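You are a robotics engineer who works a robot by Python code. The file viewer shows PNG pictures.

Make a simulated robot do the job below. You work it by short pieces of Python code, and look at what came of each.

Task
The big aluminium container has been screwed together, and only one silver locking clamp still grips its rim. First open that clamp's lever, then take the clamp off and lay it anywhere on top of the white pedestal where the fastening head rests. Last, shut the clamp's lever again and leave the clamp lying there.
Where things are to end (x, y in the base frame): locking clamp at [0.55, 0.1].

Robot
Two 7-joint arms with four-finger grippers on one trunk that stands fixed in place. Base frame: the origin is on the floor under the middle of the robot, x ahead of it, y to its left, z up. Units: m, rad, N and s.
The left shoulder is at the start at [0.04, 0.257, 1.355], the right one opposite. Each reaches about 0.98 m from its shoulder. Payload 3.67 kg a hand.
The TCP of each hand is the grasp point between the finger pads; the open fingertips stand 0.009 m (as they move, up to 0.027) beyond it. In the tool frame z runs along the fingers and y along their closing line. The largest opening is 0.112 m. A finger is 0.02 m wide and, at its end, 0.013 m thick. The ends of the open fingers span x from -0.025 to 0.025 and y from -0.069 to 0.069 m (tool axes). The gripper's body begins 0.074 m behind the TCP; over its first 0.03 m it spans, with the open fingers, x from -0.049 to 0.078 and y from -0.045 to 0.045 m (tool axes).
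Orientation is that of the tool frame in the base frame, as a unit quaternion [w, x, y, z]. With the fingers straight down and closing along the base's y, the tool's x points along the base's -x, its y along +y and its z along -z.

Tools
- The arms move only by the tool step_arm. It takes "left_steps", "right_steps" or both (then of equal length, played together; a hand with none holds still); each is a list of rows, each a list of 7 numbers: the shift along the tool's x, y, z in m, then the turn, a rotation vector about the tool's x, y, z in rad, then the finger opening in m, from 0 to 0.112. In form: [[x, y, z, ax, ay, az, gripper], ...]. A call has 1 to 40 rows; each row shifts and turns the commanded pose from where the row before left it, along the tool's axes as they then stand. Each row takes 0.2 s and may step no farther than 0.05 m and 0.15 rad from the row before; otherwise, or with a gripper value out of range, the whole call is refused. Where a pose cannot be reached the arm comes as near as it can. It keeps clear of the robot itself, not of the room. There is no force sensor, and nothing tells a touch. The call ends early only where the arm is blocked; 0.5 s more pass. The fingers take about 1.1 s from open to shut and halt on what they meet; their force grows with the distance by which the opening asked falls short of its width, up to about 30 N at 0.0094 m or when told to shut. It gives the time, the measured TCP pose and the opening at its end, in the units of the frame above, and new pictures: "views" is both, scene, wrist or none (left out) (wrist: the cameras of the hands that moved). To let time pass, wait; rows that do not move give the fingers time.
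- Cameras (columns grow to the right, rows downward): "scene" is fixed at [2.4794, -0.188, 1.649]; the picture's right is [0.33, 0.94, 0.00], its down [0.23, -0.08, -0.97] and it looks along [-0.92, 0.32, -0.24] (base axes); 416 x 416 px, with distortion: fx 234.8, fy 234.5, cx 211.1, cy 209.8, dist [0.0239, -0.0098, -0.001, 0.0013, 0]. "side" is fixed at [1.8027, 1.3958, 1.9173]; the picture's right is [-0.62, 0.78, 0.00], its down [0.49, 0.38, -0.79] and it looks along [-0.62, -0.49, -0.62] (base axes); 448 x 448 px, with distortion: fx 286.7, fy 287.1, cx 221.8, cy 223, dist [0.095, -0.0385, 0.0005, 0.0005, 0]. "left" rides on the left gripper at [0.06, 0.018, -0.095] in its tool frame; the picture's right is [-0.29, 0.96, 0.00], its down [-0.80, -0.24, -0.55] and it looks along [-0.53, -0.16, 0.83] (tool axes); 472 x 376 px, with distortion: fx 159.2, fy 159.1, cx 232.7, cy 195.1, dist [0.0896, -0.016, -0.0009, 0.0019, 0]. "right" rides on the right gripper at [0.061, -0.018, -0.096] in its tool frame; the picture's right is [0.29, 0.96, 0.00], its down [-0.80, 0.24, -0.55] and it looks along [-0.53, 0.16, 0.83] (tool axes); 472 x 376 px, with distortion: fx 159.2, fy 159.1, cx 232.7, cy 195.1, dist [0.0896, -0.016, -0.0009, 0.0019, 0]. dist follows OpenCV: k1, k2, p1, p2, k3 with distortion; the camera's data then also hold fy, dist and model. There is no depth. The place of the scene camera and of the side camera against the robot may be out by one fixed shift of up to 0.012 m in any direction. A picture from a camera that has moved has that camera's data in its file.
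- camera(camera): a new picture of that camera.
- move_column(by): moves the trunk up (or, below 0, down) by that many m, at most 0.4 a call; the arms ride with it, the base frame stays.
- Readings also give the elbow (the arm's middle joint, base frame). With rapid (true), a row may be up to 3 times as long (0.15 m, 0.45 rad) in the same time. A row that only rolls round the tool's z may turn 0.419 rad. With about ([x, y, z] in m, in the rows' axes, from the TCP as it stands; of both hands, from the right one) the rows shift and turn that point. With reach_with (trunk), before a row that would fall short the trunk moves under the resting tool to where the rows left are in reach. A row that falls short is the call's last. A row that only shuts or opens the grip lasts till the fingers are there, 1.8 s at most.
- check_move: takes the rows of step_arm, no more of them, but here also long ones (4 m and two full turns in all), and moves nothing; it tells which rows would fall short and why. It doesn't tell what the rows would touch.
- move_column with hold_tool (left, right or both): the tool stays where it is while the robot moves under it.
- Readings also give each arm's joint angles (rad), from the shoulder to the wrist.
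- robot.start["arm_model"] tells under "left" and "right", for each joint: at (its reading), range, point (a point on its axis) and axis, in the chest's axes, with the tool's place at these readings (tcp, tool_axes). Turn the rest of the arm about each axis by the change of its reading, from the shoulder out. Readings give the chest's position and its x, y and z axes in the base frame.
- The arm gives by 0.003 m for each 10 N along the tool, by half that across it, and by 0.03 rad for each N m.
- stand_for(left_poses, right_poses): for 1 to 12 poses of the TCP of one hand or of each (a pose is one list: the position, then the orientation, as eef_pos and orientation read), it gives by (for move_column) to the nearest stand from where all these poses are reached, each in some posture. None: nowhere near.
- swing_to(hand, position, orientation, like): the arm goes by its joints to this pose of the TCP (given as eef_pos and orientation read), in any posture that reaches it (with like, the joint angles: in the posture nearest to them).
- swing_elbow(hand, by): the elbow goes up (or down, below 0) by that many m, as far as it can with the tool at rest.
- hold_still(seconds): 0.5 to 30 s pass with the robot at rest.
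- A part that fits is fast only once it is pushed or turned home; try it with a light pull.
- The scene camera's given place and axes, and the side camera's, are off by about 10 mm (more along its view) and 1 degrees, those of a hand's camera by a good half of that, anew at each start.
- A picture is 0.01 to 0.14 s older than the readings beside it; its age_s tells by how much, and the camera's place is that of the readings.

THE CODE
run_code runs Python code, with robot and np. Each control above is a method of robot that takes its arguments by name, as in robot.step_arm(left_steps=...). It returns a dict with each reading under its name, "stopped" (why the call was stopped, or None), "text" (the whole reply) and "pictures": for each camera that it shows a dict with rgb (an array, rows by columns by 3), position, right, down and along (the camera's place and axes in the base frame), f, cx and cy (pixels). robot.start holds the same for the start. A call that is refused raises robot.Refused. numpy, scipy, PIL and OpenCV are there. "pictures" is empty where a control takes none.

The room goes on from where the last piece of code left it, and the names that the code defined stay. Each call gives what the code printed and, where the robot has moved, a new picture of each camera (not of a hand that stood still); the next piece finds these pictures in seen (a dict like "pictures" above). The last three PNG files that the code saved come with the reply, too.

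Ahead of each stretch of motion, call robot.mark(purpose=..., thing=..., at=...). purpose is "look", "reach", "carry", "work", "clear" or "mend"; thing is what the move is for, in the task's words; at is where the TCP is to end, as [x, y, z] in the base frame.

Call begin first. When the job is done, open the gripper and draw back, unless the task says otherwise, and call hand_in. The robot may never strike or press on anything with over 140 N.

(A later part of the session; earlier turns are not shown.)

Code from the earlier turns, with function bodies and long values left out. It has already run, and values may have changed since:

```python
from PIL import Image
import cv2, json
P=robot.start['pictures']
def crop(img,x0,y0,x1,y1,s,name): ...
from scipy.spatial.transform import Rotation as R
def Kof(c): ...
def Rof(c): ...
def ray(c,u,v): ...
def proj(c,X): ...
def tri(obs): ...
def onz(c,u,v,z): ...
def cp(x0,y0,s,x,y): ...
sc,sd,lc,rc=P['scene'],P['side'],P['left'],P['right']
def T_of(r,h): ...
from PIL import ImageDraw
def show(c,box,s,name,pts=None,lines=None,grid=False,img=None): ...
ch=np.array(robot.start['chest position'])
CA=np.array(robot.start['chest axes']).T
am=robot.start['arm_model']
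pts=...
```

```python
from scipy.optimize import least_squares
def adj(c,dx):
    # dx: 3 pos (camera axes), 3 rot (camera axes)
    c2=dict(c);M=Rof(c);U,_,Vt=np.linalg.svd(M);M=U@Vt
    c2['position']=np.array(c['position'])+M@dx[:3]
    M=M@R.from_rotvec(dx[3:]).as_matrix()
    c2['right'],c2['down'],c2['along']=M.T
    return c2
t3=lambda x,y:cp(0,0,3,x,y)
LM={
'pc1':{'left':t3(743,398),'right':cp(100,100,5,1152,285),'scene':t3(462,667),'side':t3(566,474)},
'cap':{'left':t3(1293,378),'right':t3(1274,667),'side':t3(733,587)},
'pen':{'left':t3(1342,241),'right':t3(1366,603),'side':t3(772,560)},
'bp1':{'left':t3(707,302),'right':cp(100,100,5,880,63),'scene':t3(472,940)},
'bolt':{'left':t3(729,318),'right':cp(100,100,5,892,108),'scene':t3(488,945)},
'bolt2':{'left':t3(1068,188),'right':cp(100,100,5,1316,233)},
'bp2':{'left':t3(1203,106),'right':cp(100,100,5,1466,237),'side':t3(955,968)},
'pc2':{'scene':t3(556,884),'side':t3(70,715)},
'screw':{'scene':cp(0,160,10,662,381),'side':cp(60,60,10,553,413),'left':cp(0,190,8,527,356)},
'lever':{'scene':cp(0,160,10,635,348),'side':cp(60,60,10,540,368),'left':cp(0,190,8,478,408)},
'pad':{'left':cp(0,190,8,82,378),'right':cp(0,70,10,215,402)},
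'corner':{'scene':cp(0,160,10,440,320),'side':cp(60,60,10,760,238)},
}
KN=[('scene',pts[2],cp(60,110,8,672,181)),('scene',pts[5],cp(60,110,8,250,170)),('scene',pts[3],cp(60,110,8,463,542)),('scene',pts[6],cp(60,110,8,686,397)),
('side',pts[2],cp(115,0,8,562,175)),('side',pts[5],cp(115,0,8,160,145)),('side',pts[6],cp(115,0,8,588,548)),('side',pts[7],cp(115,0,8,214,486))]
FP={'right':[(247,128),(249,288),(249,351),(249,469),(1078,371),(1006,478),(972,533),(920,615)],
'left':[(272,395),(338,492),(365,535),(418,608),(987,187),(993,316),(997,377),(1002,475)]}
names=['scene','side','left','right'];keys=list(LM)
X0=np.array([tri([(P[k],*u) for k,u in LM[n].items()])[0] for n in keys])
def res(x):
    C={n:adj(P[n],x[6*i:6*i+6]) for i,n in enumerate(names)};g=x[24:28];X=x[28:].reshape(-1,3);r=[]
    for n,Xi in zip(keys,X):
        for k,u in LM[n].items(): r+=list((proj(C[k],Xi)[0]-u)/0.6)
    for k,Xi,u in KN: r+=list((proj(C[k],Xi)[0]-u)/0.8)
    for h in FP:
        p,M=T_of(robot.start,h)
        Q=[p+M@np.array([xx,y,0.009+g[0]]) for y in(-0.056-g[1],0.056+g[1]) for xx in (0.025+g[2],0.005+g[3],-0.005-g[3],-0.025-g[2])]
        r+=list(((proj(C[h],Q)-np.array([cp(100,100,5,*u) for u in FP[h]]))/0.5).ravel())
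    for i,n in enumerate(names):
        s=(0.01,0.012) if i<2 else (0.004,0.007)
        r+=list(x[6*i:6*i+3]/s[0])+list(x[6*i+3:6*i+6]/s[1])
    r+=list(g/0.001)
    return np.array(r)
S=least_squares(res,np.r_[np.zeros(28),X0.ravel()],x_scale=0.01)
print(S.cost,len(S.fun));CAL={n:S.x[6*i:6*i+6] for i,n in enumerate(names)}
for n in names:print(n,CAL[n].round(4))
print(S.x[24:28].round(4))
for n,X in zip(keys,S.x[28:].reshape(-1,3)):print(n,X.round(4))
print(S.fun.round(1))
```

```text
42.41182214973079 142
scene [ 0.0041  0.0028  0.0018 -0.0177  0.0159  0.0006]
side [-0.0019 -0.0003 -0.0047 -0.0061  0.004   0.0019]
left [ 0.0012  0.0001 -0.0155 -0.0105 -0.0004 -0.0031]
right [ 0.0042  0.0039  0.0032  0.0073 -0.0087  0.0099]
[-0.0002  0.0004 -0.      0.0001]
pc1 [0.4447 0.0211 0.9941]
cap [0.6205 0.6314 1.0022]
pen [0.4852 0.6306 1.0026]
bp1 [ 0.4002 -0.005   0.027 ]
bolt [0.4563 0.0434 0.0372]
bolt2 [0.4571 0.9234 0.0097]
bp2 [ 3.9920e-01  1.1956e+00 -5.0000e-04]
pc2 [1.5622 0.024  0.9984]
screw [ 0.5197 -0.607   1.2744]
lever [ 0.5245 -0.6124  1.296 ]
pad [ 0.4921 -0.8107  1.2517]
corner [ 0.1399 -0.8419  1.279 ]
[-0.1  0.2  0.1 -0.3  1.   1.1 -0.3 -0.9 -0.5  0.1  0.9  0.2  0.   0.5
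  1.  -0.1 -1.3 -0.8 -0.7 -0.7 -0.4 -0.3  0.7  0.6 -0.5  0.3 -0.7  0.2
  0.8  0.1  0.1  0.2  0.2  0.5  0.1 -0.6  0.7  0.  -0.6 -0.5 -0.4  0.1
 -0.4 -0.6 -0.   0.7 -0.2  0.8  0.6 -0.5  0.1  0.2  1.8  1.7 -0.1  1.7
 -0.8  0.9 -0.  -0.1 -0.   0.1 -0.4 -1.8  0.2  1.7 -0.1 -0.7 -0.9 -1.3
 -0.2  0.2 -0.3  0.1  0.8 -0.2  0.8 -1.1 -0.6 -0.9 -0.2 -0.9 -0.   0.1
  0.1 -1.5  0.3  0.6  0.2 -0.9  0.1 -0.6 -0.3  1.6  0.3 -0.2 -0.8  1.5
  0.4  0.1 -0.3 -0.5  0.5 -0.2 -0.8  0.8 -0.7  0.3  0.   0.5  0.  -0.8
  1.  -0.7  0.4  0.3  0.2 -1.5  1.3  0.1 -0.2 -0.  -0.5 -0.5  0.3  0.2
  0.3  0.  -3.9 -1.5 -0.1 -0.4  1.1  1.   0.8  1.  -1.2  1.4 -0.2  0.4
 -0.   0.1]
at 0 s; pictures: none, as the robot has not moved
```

```python
def cal(pics): return {k:adj(v,CAL[k]) for k,v in pics.items()}
C0=cal(P)
p0,M0=T_of(robot.start,'right')
camT=(M0.T@(C0['right']['position']-p0), M0.T@Rof(C0['right']))
def camat(p,M,base=None):
    c=dict(C0['right'] if base is None else base);c['position']=p+M@camT[0];c['right'],c['down'],c['along']=(M@camT[1]).T;return c
DOWN=np.diag([-1.,1,-1])
def Rz(a): return R.from_euler('z',a,degrees=True).as_matrix()
def Rx(a): return R.from_euler('x',a,degrees=True).as_matrix()
def Ry(a): return R.from_euler('y',a,degrees=True).as_matrix()
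def quat(M):
    q=R.from_matrix(M).as_quat();return [q[3],q[0],q[1],q[2]]
cmd={'p':p0.copy(),'M':M0.copy(),'g':0.112}
def rows_from(poses,start=None):
    s=start or cmd;p,M=s['p'],s['M'];rows=[]
    for q,N,g in poses:
        rows.append([*(M.T@(q-p)),*R.from_matrix(M.T@N).as_rotvec(),float(g)]);p,M=q,N
    return [[float(a) for a in r] for r in rows]
def seg(a,b,v=0.035,w=0.12,ease=True,n=None):
    (p,M,g),(q,N,h)=a,b;p=np.array(p,float);q=np.array(q,float)
    rv=R.from_matrix(M.T@N).as_rotvec()
    k=1.35 if ease else 1
    n=n or max(1,int(np.ceil(k*max(np.linalg.norm(q-p)/v,np.linalg.norm(rv)/w))))
    out=[]
    for i in range(1,n+1):
        t=i/n
        if ease: t=0.35*t+0.65*(3*t*t-2*t**3)
        out.append((p+(q-p)*t,M@R.from_rotvec(rv*t).as_matrix(),g+(h-g)*t))
    return out
def cur(): return (cmd['p'],cmd['M'],cmd['g'])
LOG=[]
def run(poses,views='both'):
    r=robot.step_arm(right_steps=rows_from(poses),views=views)
    cmd['p'],cmd['M'],cmd['g']=poses[-1]
    p,M=T_of(r,'right')
    print('t',r['time_s'],'stopped',r['stopped'],'pos',p,'err',(p-cmd['p']).round(4),'rot err',R.from_matrix(M@cmd['M'].T).as_rotvec().round(3),'open',r['right_opening'],'elbow',r['right_elbow'],'q',r['right_joint angles'],'chest',r['chest position'])
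    LOG.append(r);return r
def chk(poses,start=None):
    r=robot.check_move(right_steps=rows_from(poses,start));print(r['text']);return r
clampL=[[[0.52,-0.607,1.274],[0.52,-0.87,1.285]],[[0.52,-0.612,1.296],[0.52,-0.76,1.29]],[[0.3,-0.82,1.28],[0.7,-0.82,1.28]],[[0.492,-0.81,1.25],[0.492,-0.81,1.28],[0.55,-0.81,1.28],[0.55,-0.81,1.25]]]
cands=[(np.array([0.44,-0.63,1.37]),DOWN@Rz(30)@Ry(-15)),(np.array([0.45,-0.63,1.37]),DOWN@Rz(35)@Ry(-25)),(np.array([0.46,-0.62,1.38]),DOWN@Rz(45)@Ry(-20))]
for i,(p,M) in enumerate(cands):
    c=camat(p,M);print(c['position'],M[:,2]);show(c,(0,0,472,376),2,f'v{i}.png',lines=clampL)
    chk(seg(cur(),(p,M,0.112)))
```

```text
[ 0.3638589  -0.60122292  1.44810878] [ 0.22414387 -0.12940952 -0.96592583]
every row is in reach
[ 0.36654587 -0.58761659  1.43297321] [ 0.34618861 -0.24240388 -0.90630779]
every row is in reach
[ 0.38930382 -0.56789913  1.45081045] [ 0.24184476 -0.24184476 -0.93969262]
every row is in reach
at 0 s; pictures: scene, side, v0.png, v1.png, v2.png
```

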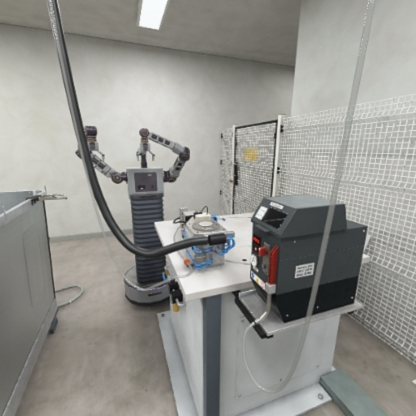

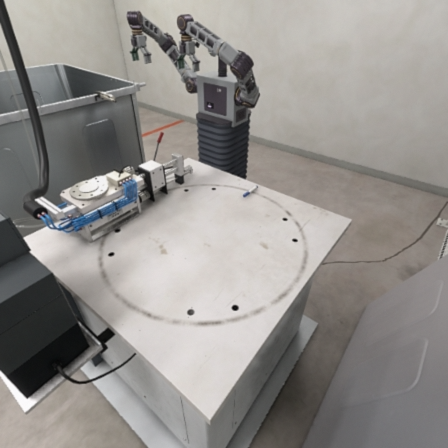

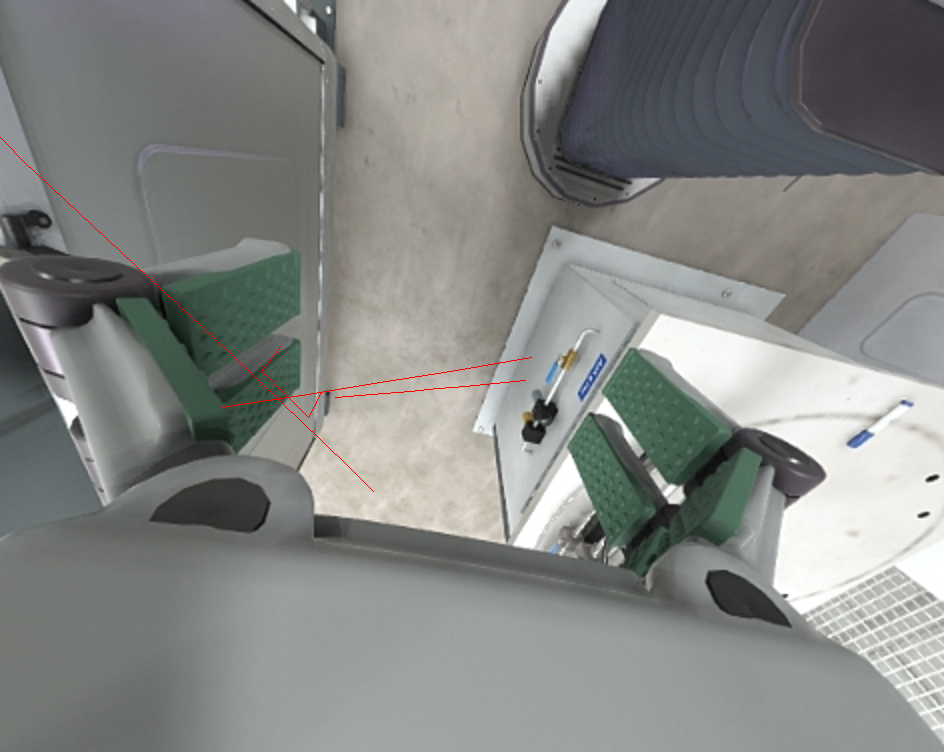

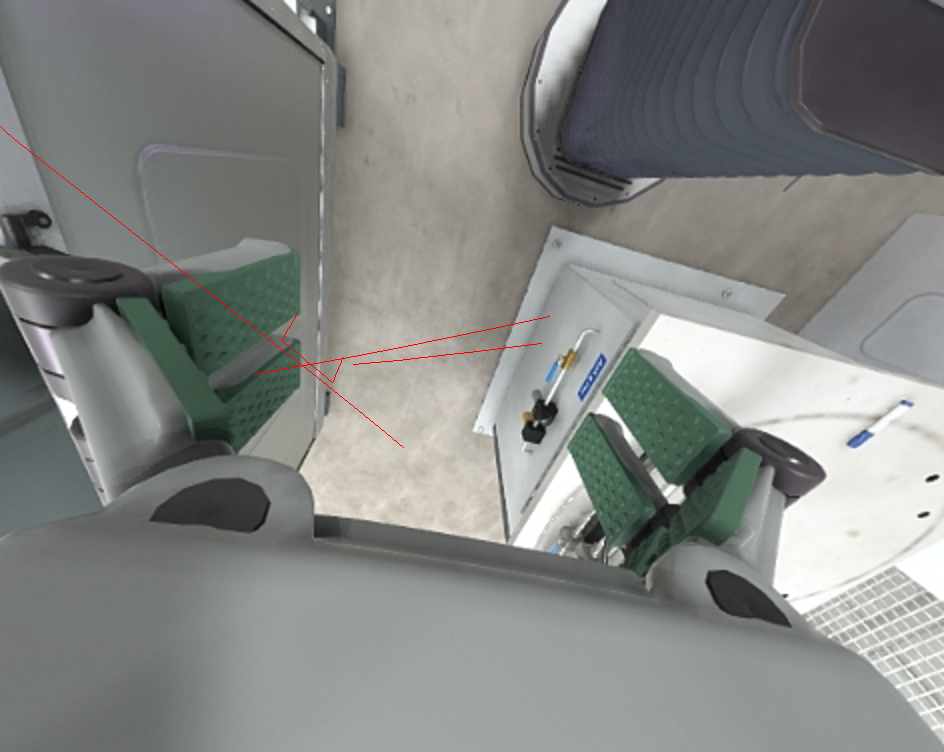

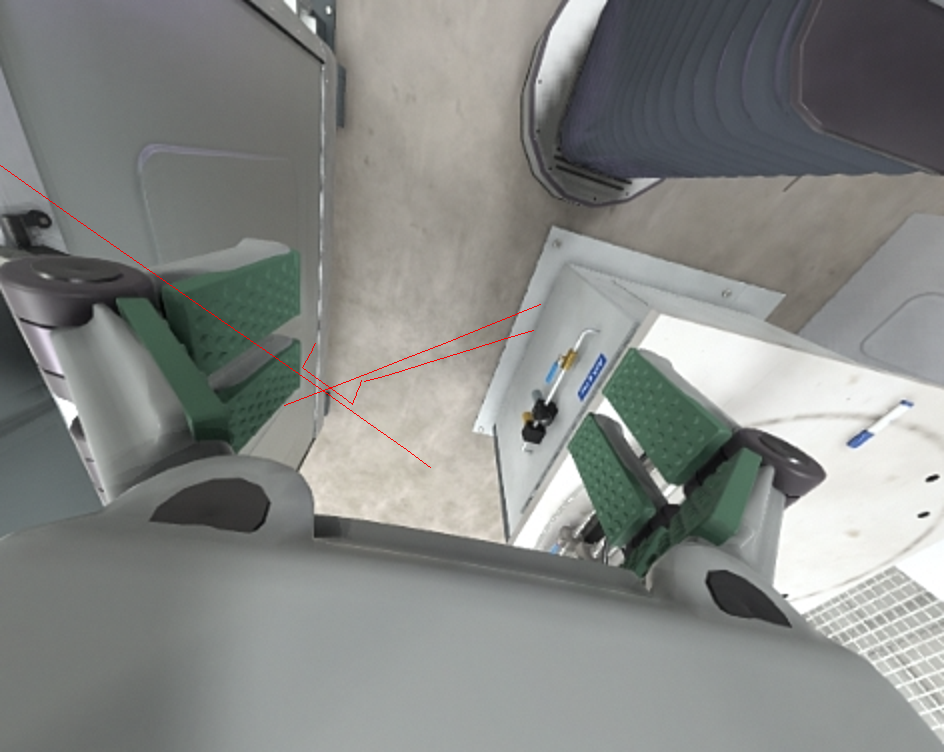

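```python
tgt=(np.array([0.465,-0.635,1.368]),DOWN@Rz(48)@Ry(-24),0.112)
robot.mark(purpose='reach',thing="locking clamp's lever",at=list(tgt[0]))
r1=run(seg(cur(),tgt,v=0.045,w=0.14))
C1=cal(r1['pictures'])
show(C1['right'],(120,90,320,250),7,'a.png')
```

```text
t 3.0 stopped None pos [ 0.4619 -0.6345  1.3711] err [-0.0031  0.0005  0.0031] rot err [0.002 0.002 0.002] open 0.1121 elbow [0.0027, -0.5751, 1.5022] q [0.449, 2.028, -0.223, 1.789, 1.696, -1.468, 0.927] chest [0.0041, -0.0023, 1.3525]
at 3 s; pictures: scene, right, side, a.png
```

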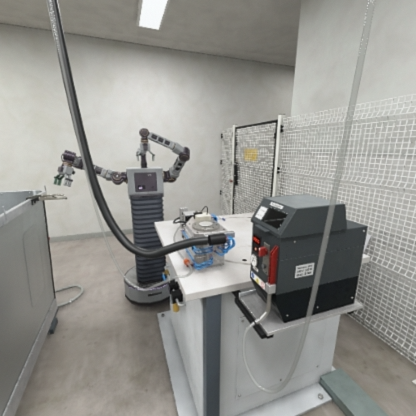

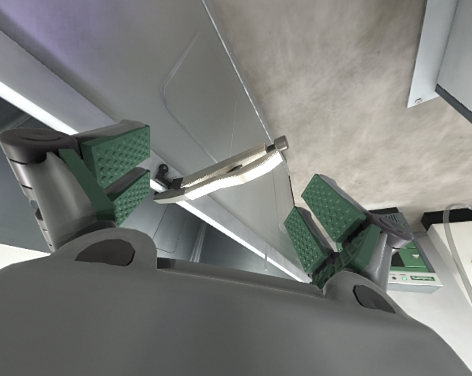

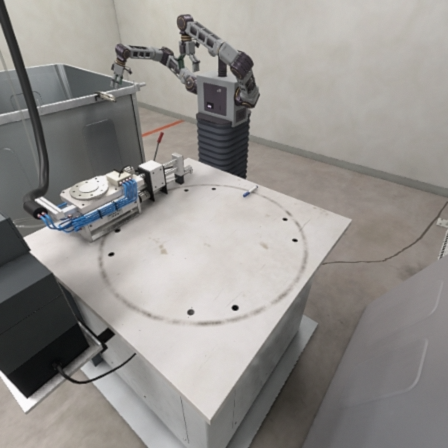

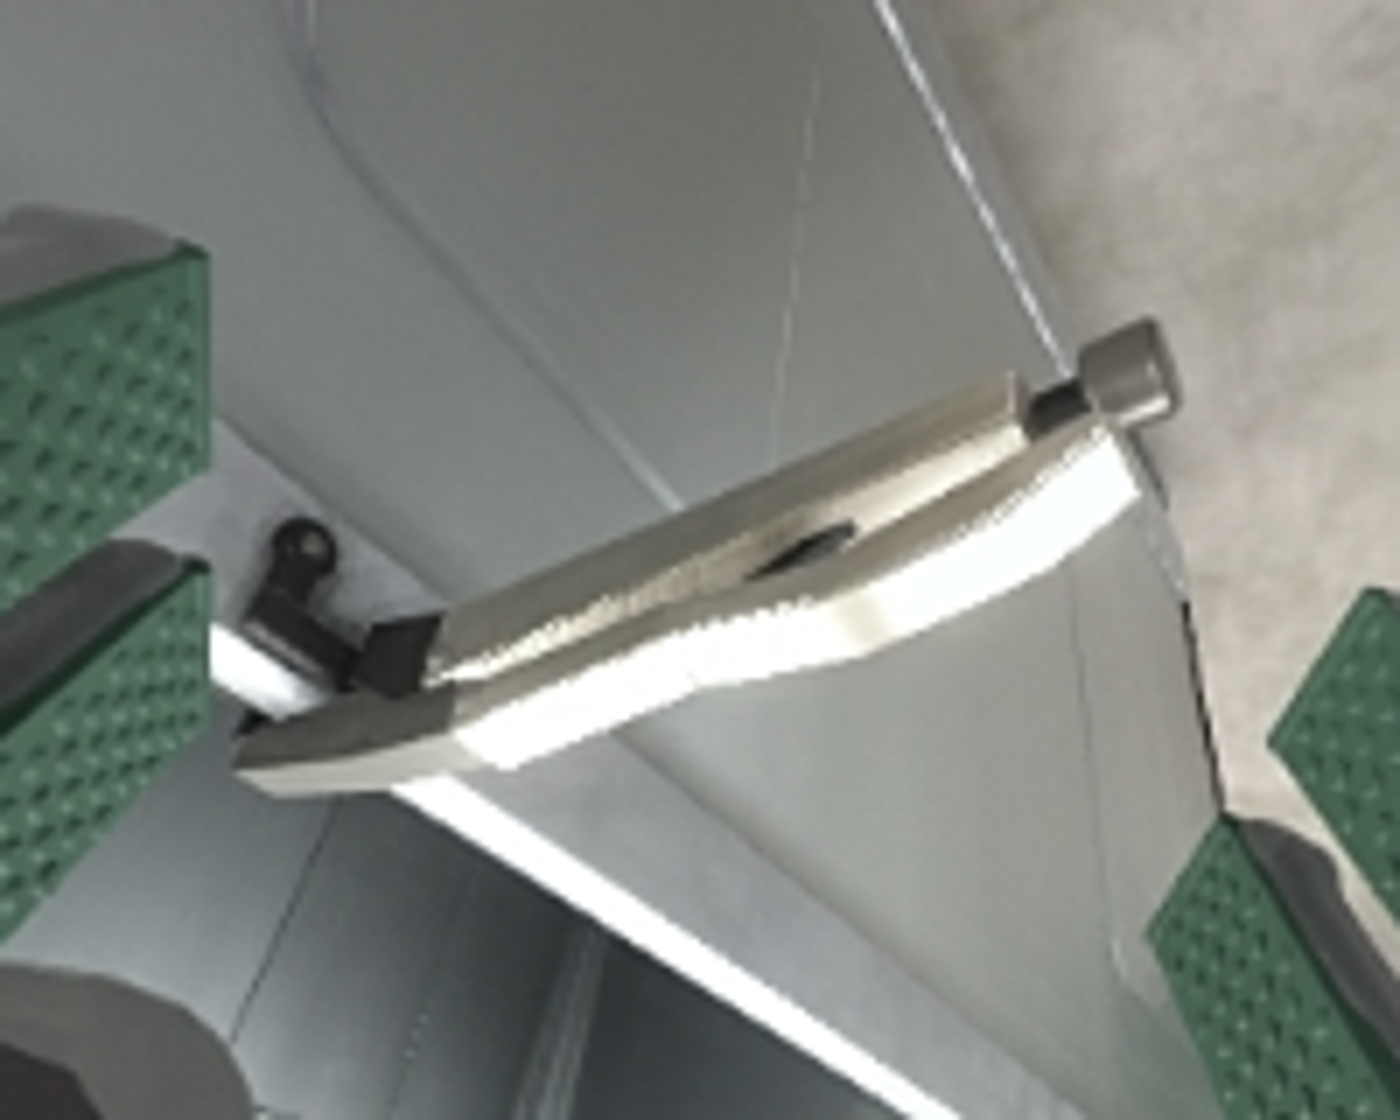

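```python
c1=C1['right'];a7=lambda x,y:cp(120,90,7,x,y)
for n,u,o in [('screw',a7(1132,370),'screw'),('lever',a7(1120,455),'lever'),('pad',a7(312,543),'pad')]:
    obs=[(c1,*u)]+[(C0[k],*uu) for k,uu in LM[o].items()]
    print(n,tri(obs))
    print('   handcams',tri([ob for ob in obs if ob[0]['f']<200]))
def rect(c,org,ex,ey,W,H,mm=0.00025,name=None,grid=0.01,img=None):
    org,ex,ey=map(lambda a:np.array(a,float),(org,ex,ey))
    i,j=np.meshgrid(np.arange(int(W/mm)),np.arange(int(H/mm)))
    X=org+i[...,None]*mm*ex+j[...,None]*mm*ey
    Y=(X-c['position'])@Rof(c);x=Y[...,0]/Y[...,2];y=Y[...,1]/Y[...,2];k1,k2,p1,p2,k3=c['dist'];r2=x*x+y*y;f=1+k1*r2+k2*r2*r2
    u=(x*f+2*p1*x*y+p2*(r2+2*x*x))*c['f']+c['cx'];v=(y*f+p1*(r2+2*y*y)+2*p2*x*y)*c['fy']+c['cy']
    im=Image.fromarray(cv2.remap(c['rgb'] if img is None else img,u.astype('f4'),v.astype('f4'),cv2.INTER_CUBIC));d=ImageDraw.Draw(im)
    ax=np.argmax(abs(ex));ay=np.argmax(abs(ey))
    if grid:
        for s in np.arange(0,W,grid):
            for t in np.arange(0,H,grid):
                d.line([s/mm-2,t/mm,s/mm+2,t/mm],fill=(255,0,0));d.line([s/mm,t/mm-2,s/mm,t/mm+2],fill=(255,0,0))
        for s in np.arange(0,W,grid*2): d.text((s/mm+2,2),'%.2f'%(org+s*ex)[ax],fill=(255,255,0))
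        for t in np.arange(grid,H,grid): d.text((2,t/mm+2),'%.2f'%(org+t*ey)[ay],fill=(255,255,0))
    if name: im.save(name)
    return im
rect(c1,[0.515,-0.90,1.34],[0,1,0],[0,0,-1],0.32,0.12,name='a.png')
# average several fixed-camera frames for a cleaner side view
acc=np.mean([robot.camera(camera='scene')['pictures']['scene']['rgb'].astype(float) for _ in range(8)],0).astype('u1')
rect(C0['scene'],[0.52,-0.90,1.34],[0,1,0],[0,0,-1],0.32,0.12,name='b.png',img=acc)
rect(C0['left'],[0.515,-0.90,1.34],[0,1,0],[0,0,-1],0.32,0.12,name='c.png')
```

```text
screw (array([ 0.5195, -0.6085,  1.2742]), [0.0027, 0.0044, 0.0032, 0.0009])
   handcams (array([ 0.5206, -0.6113,  1.2711]), [0.0005, 0.0005])
lever (array([ 0.52  , -0.6146,  1.2985]), [0.0057, 0.0066, 0.0029, 0.0063])
   handcams (array([ 0.5232, -0.6146,  1.2908]), [0.0027, 0.0027])
pad (array([ 0.4919, -0.811 ,  1.2513]), [0.0009, 0.0006, 0.0003])
   handcams (array([ 0.4919, -0.811 ,  1.2513]), [0.0009, 0.0006, 0.0003])
at 3 s; pictures: a.png, b.png, c.png
```

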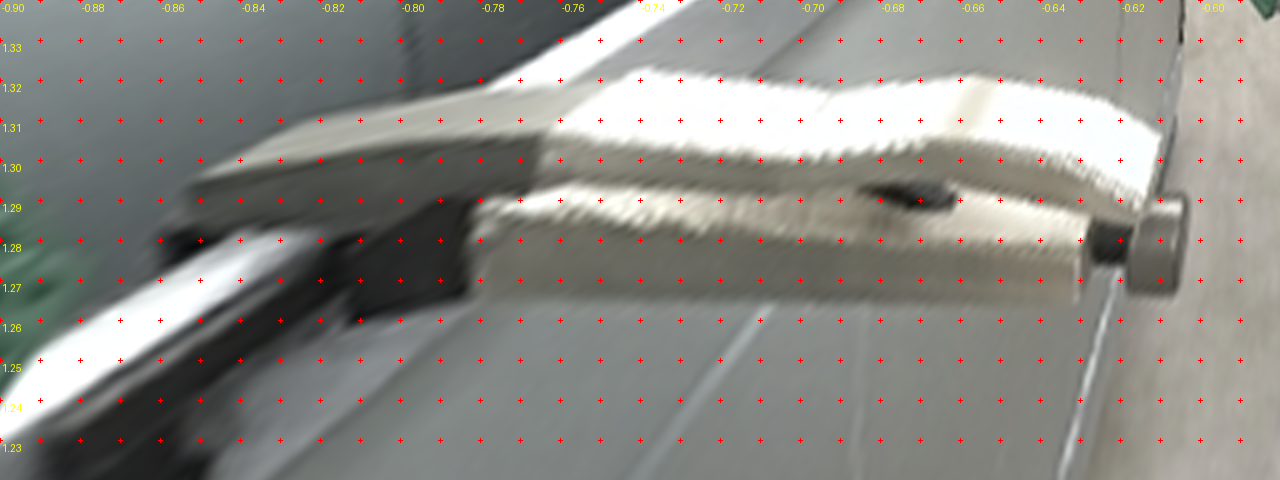

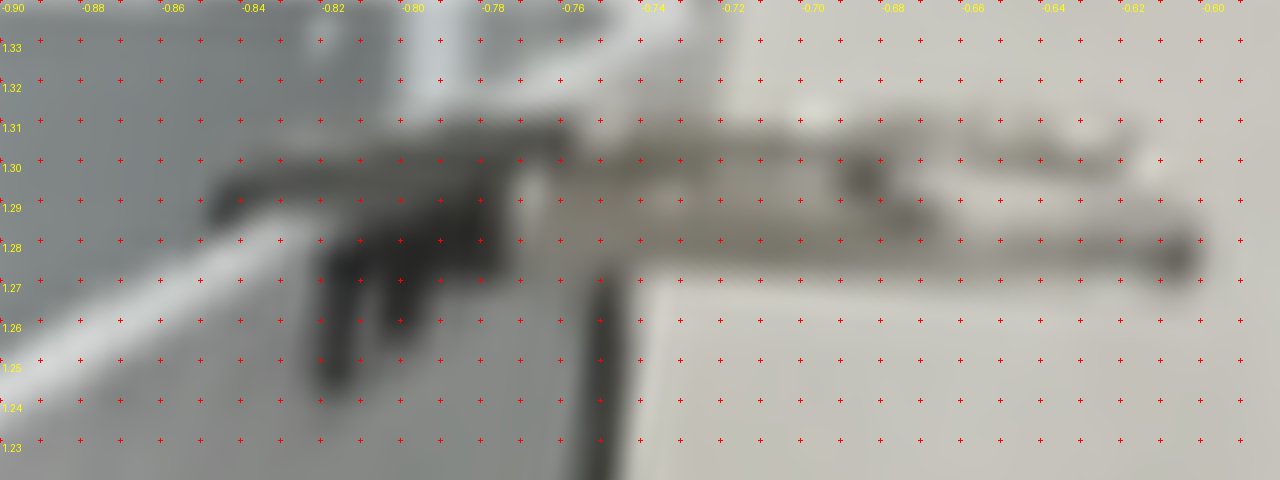

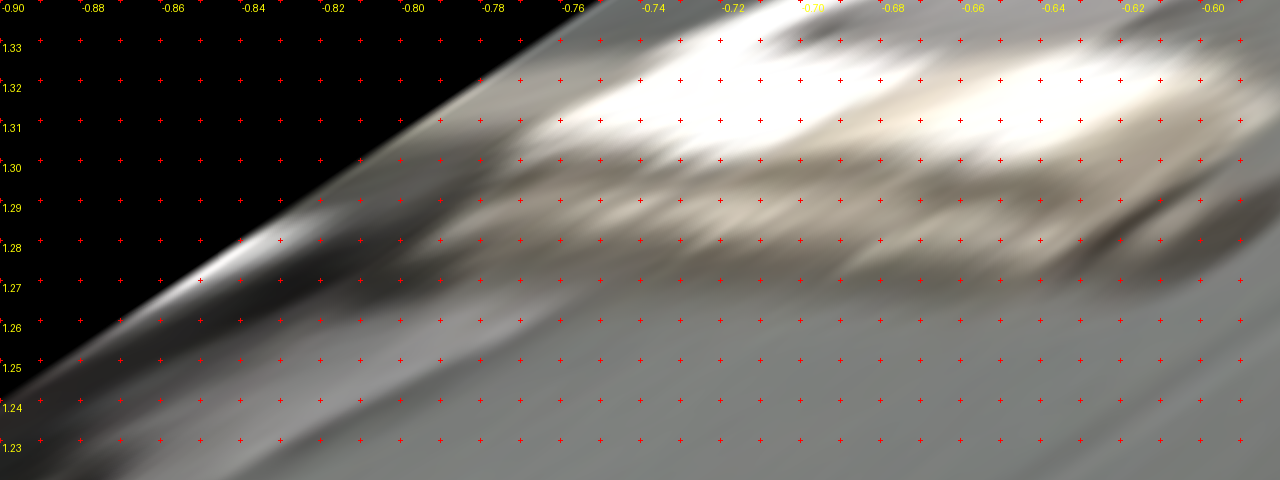

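```python
def sync(r):
    cmd['p'],cmd['M']=T_of(r,'right')
sync(r1)
YAW=DOWN@Rz(90)
ML=Rx(-12)@YAW
print(ML.round(3))
pg=np.array([0.521,-0.6424,1.3154])
tgt=(pg-0.036*ML[:,2],ML,0.05)
path=seg(cur(),tgt,v=0.03,w=0.14);chk(path)
robot.mark(purpose='reach',thing="locking clamp's lever",at=list(tgt[0]))
r2=run(path)
C2=cal(r2['pictures'])
show(C2['right'],(120,60,340,280),6,'a.png')
```

```text
[[-0.     1.     0.   ]
 [ 0.978  0.    -0.208]
 [-0.208 -0.    -0.978]]
every row is in reach
t 5.1 stopped None pos [ 0.5219 -0.6339  1.3487] err [ 0.0009  0.001  -0.0019] rot err [-0.004 -0.004  0.005] open 0.0495 elbow [0.1196, -0.5397, 1.544] q [-0.229, 2.178, 0.176, 1.403, 1.951, -1.567, 1.529] chest [0.0045, -0.0013, 1.3533]
at 5 s; pictures: scene, right, side, a.png
```

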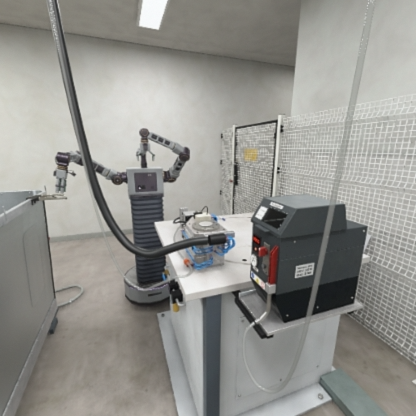

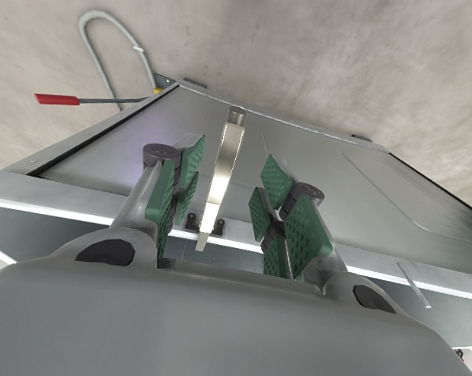

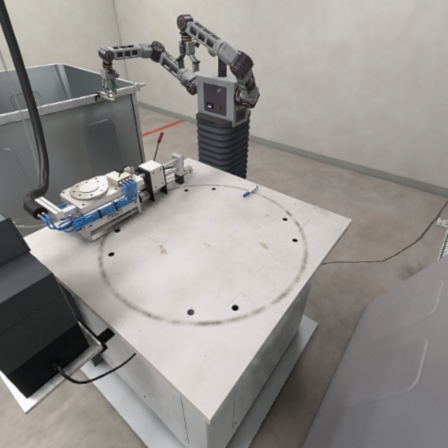

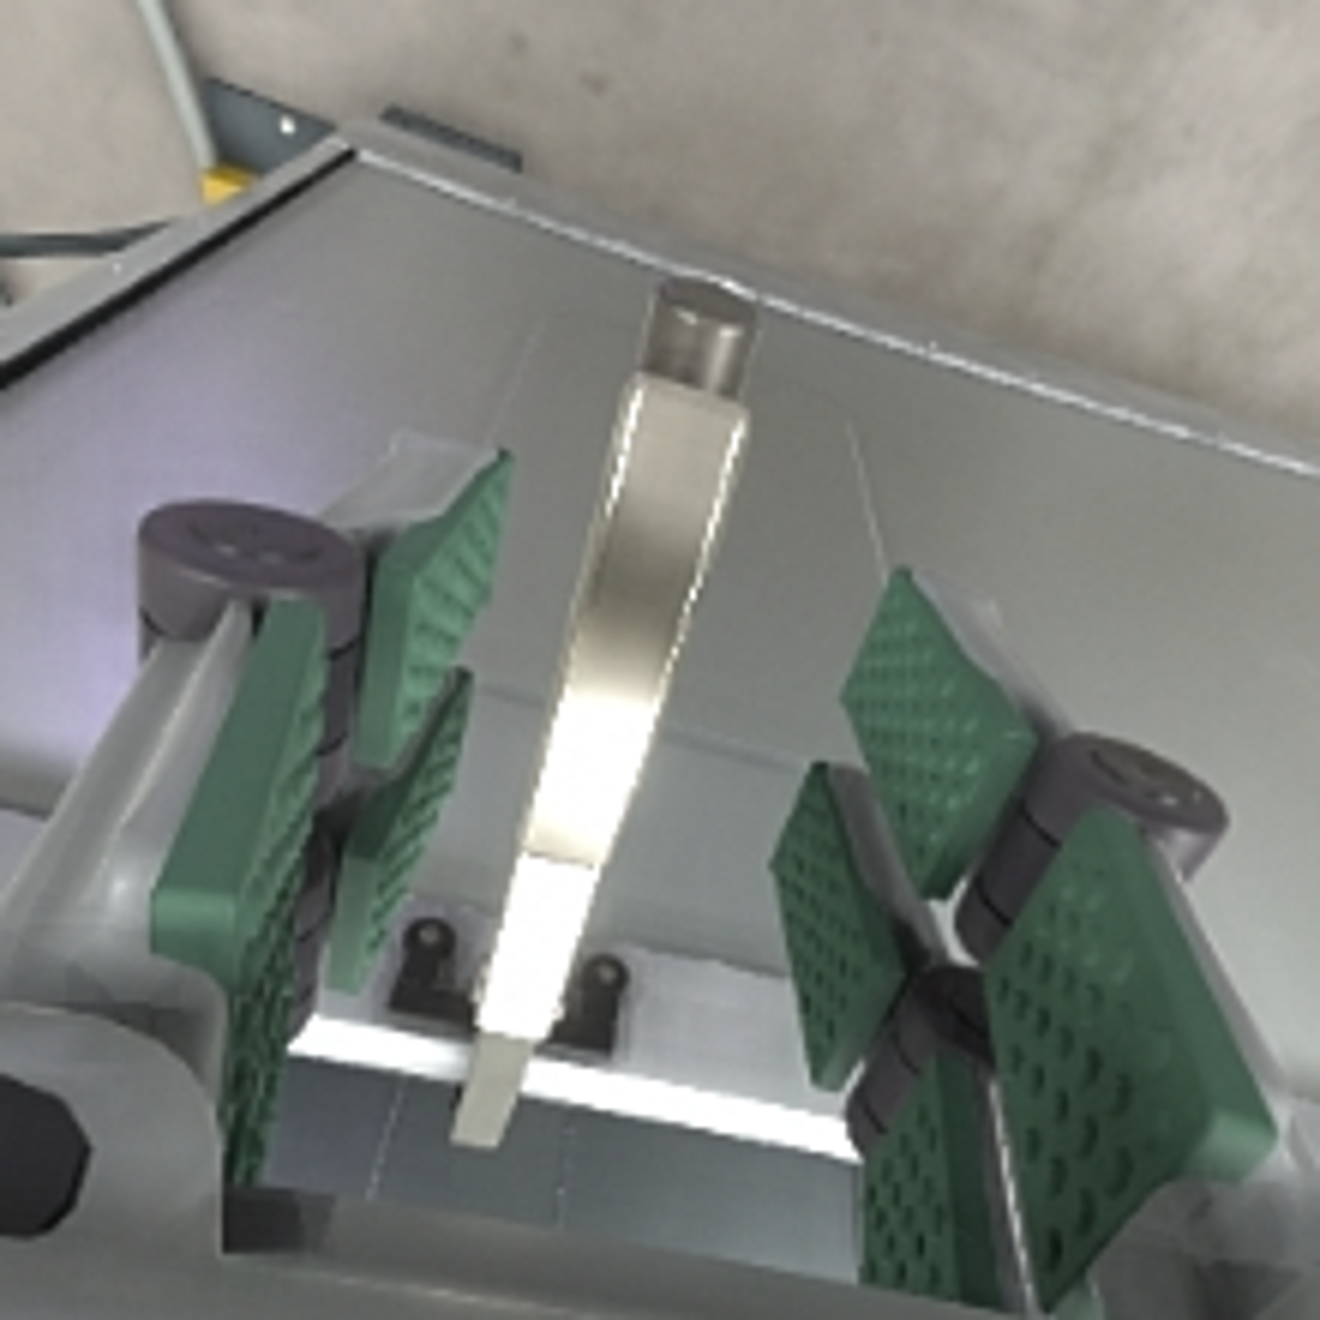

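```python
c2=C2['right'];a6=lambda x,y:cp(120,60,6,x,y)
for n,u,v in [('end near',(1105,422),(636,374)),('end far',(1139,492),(748,405)),('tip near',(235,770),(452,1143)),('tip far',(275,797),(499,1148)),('junc near',(452,735),(478,1030)),('junc far',(505,771),(550,1040)),('pad',(312,543),(428,935)),('knob',(1132,370),(702,340))]:
    print(n,tri([(c1,*a7(*u)),(c2,*a6(*v))]))
p2,M2=T_of(r2,'right')
for u,xx in [((511,452),.025),((469,672),-.005),((897,567),.025),((840,695),.005),((813,763),-.005),((770,865),-.025)]:
    o,d=ray(c2,*a6(*u));o=M2.T@(o-p2);d=M2.T@d
    print(xx,(o+d*(xx-o[0])/d[0]).round(4))
rect(c2,[0.46,-0.87,1.30],[0,1,0],[1,0,0],0.30,0.12,name='a.png')
rect(c1,[0.5125,-0.90,1.34],[0,1,0],[0,0,-1],0.32,0.12,name='b.png')
```

```text
end near (array([ 0.5095, -0.6122,  1.2937]), [0.0006, 0.0006])
end far (array([ 0.5257, -0.6121,  1.2935]), [0.001, 0.001])
tip near (array([ 0.5108, -0.8412,  1.3005]), [0.0005, 0.0005])
tip far (array([ 0.525 , -0.8453,  1.2987]), [0.0004, 0.0004])
junc near (array([ 0.5098, -0.7546,  1.3138]), [0.0003, 0.0003])
junc far (array([ 0.5265, -0.7562,  1.3122]), [0.0001, 0.0001])
pad (array([ 0.4888, -0.8055,  1.2553]), [0.0001, 0.0001])
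knob (array([ 0.5179, -0.611 ,  1.274 ]), [0.0005, 0.0005])
0.025 [ 0.025  -0.025   0.0253]
-0.005 [-0.005  -0.0254  0.025 ]
0.025 [0.025  0.0253 0.0248]
0.005 [0.005  0.0258 0.0273]
-0.005 [-0.005   0.0251  0.0243]
-0.025 [-0.025   0.0255  0.0254]
at 5 s; pictures: a.png, b.png
```

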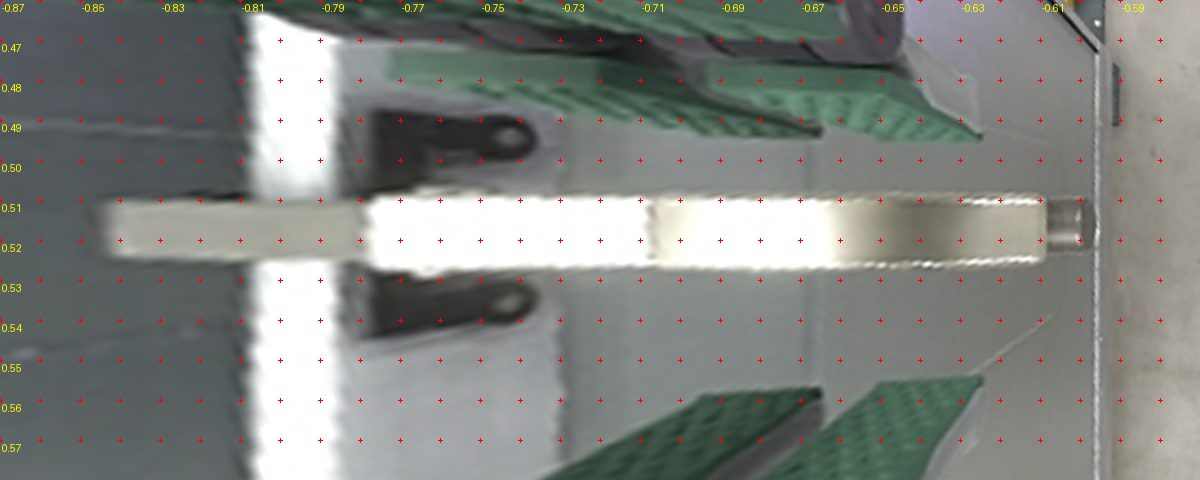

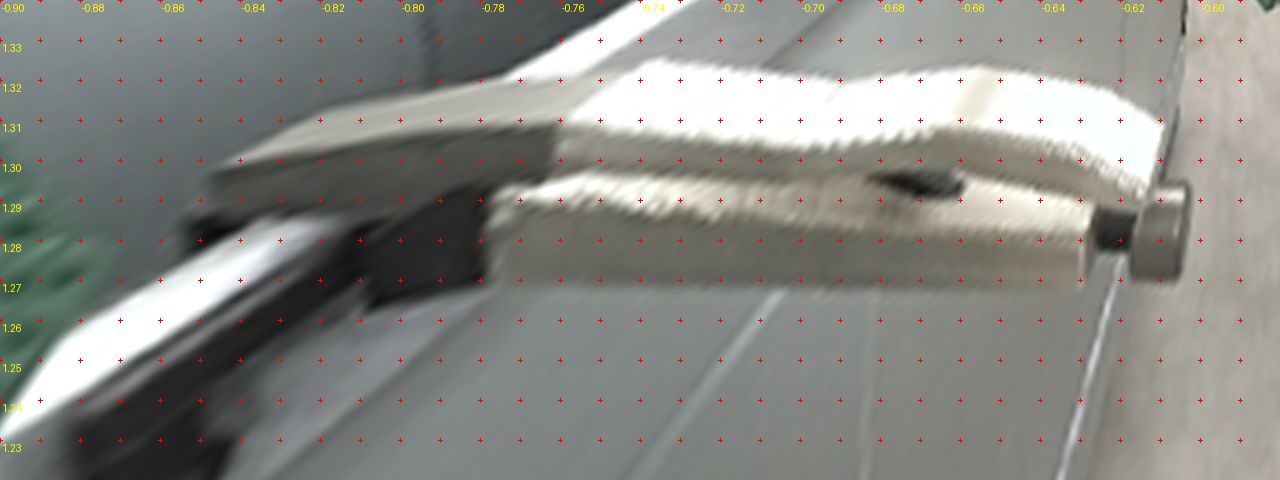

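```python
sync(r2);cmd['g']=0.05
pg=np.array([0.5177,-0.6394,1.320])
robot.mark(purpose='reach',thing="locking clamp's lever",at=list(pg))
path=seg(cur(),(pg,ML,0.034),v=0.012)+[(pg,ML,0.034),(pg,ML,0.0)]
r3=run(path)
C3=cal(r3['pictures'])
show(C3['right'],(130,70,330,280),6,'a.png')
```

```text
t 6.8 stopped None pos [ 0.5186 -0.6394  1.3203] err [0.0009 0.     0.0003] rot err [-0.002  0.007 -0.002] open 0.0192 elbow [0.1153, -0.5494, 1.5374] q [-0.234, 2.143, 0.15, 1.433, 1.927, -1.536, 1.546] chest [0.0041, -0.0029, 1.3529]
at 7 s; pictures: scene, right, side, a.png
```

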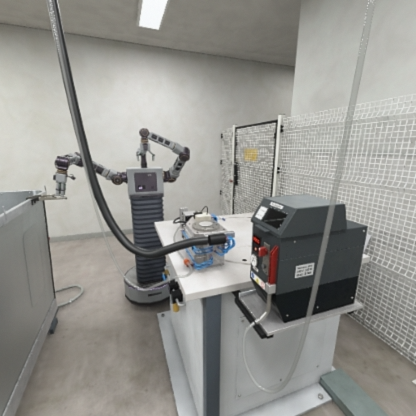

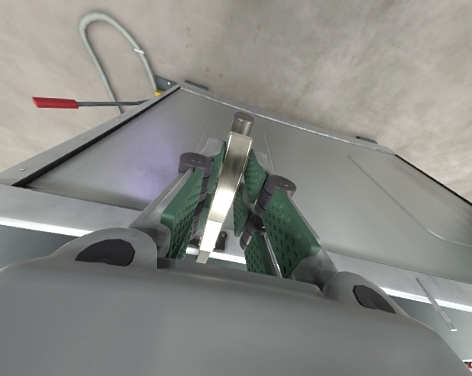

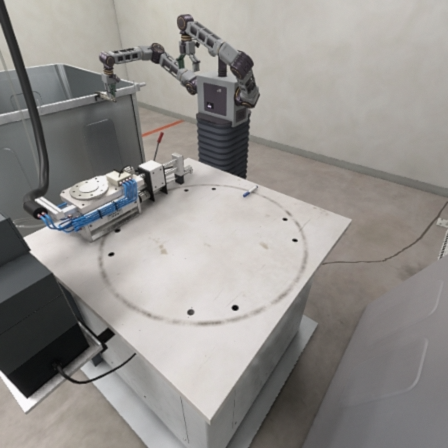

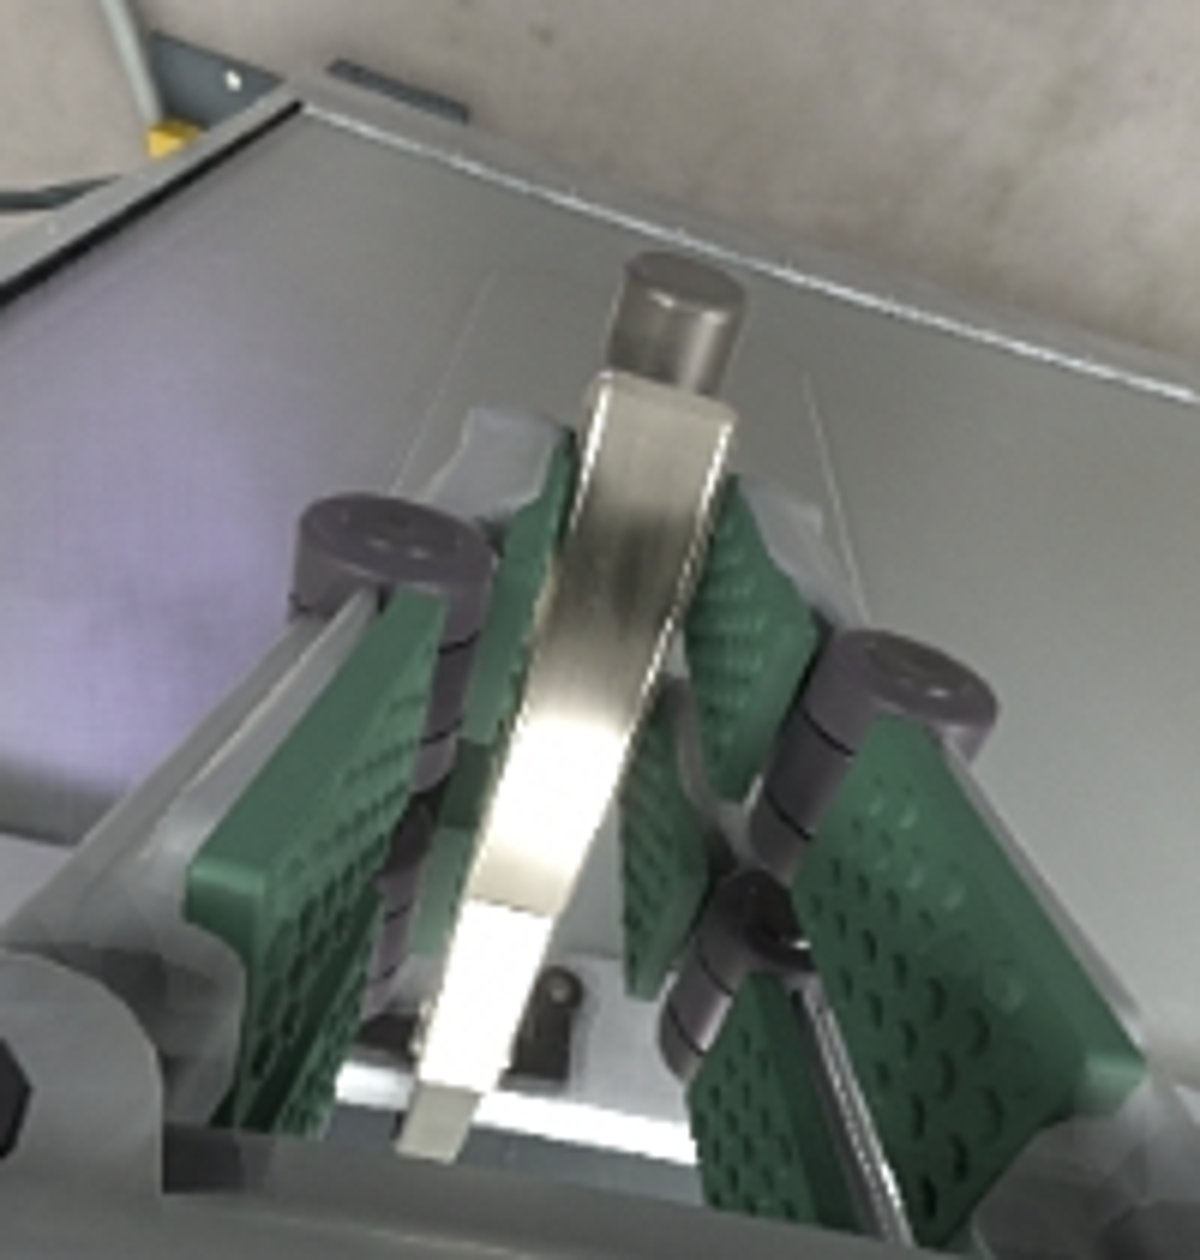

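```python
H=np.array([0.5177,-0.757,1.304])
def arc(pose,H,a0,a1,step=2.5,ax=np.array([1.,0,0])):
    p,M,g=pose;n=int(np.ceil(abs(a1-a0)/step));out=[]
    for a in np.linspace(a0,a1,n+1)[1:]:
        Q=R.from_rotvec(np.radians(a)*ax).as_matrix();out.append((H+Q@(p-H),Q@M,g))
    return out
G0=cur()
path=arc(G0,H,0,12,2.0)
robot.mark(purpose='work',thing="locking clamp's lever",at=list(path[-1][0]))
r4=run(path)
C4=cal(r4['pictures'])
show(C4['right'],(130,70,330,280),6,'a.png')
def avg(k,n=6): return np.mean([robot.camera(camera=k)['pictures'][k]['rgb'].astype(float) for _ in range(n)],0).astype('u1')
rect(C0['scene'],[0.518,-0.90,1.40],[0,1,0],[0,0,-1],0.34,0.2,mm=0.0003,name='b.png',img=avg('scene'))
```

```text
t 8.4 stopped None pos [ 0.5186 -0.6472  1.3311] err [ 0.0009 -0.0019 -0.013 ] rot err [ 0.007  0.016 -0.   ] open 0.0192 elbow [0.1232, -0.5581, 1.5227] q [-0.298, 2.103, 0.23, 1.264, 2.089, -1.635, 1.422] chest [0.0068, -0.0049, 1.3537]
at 8 s; pictures: scene, right, side, a.png, b.png
```

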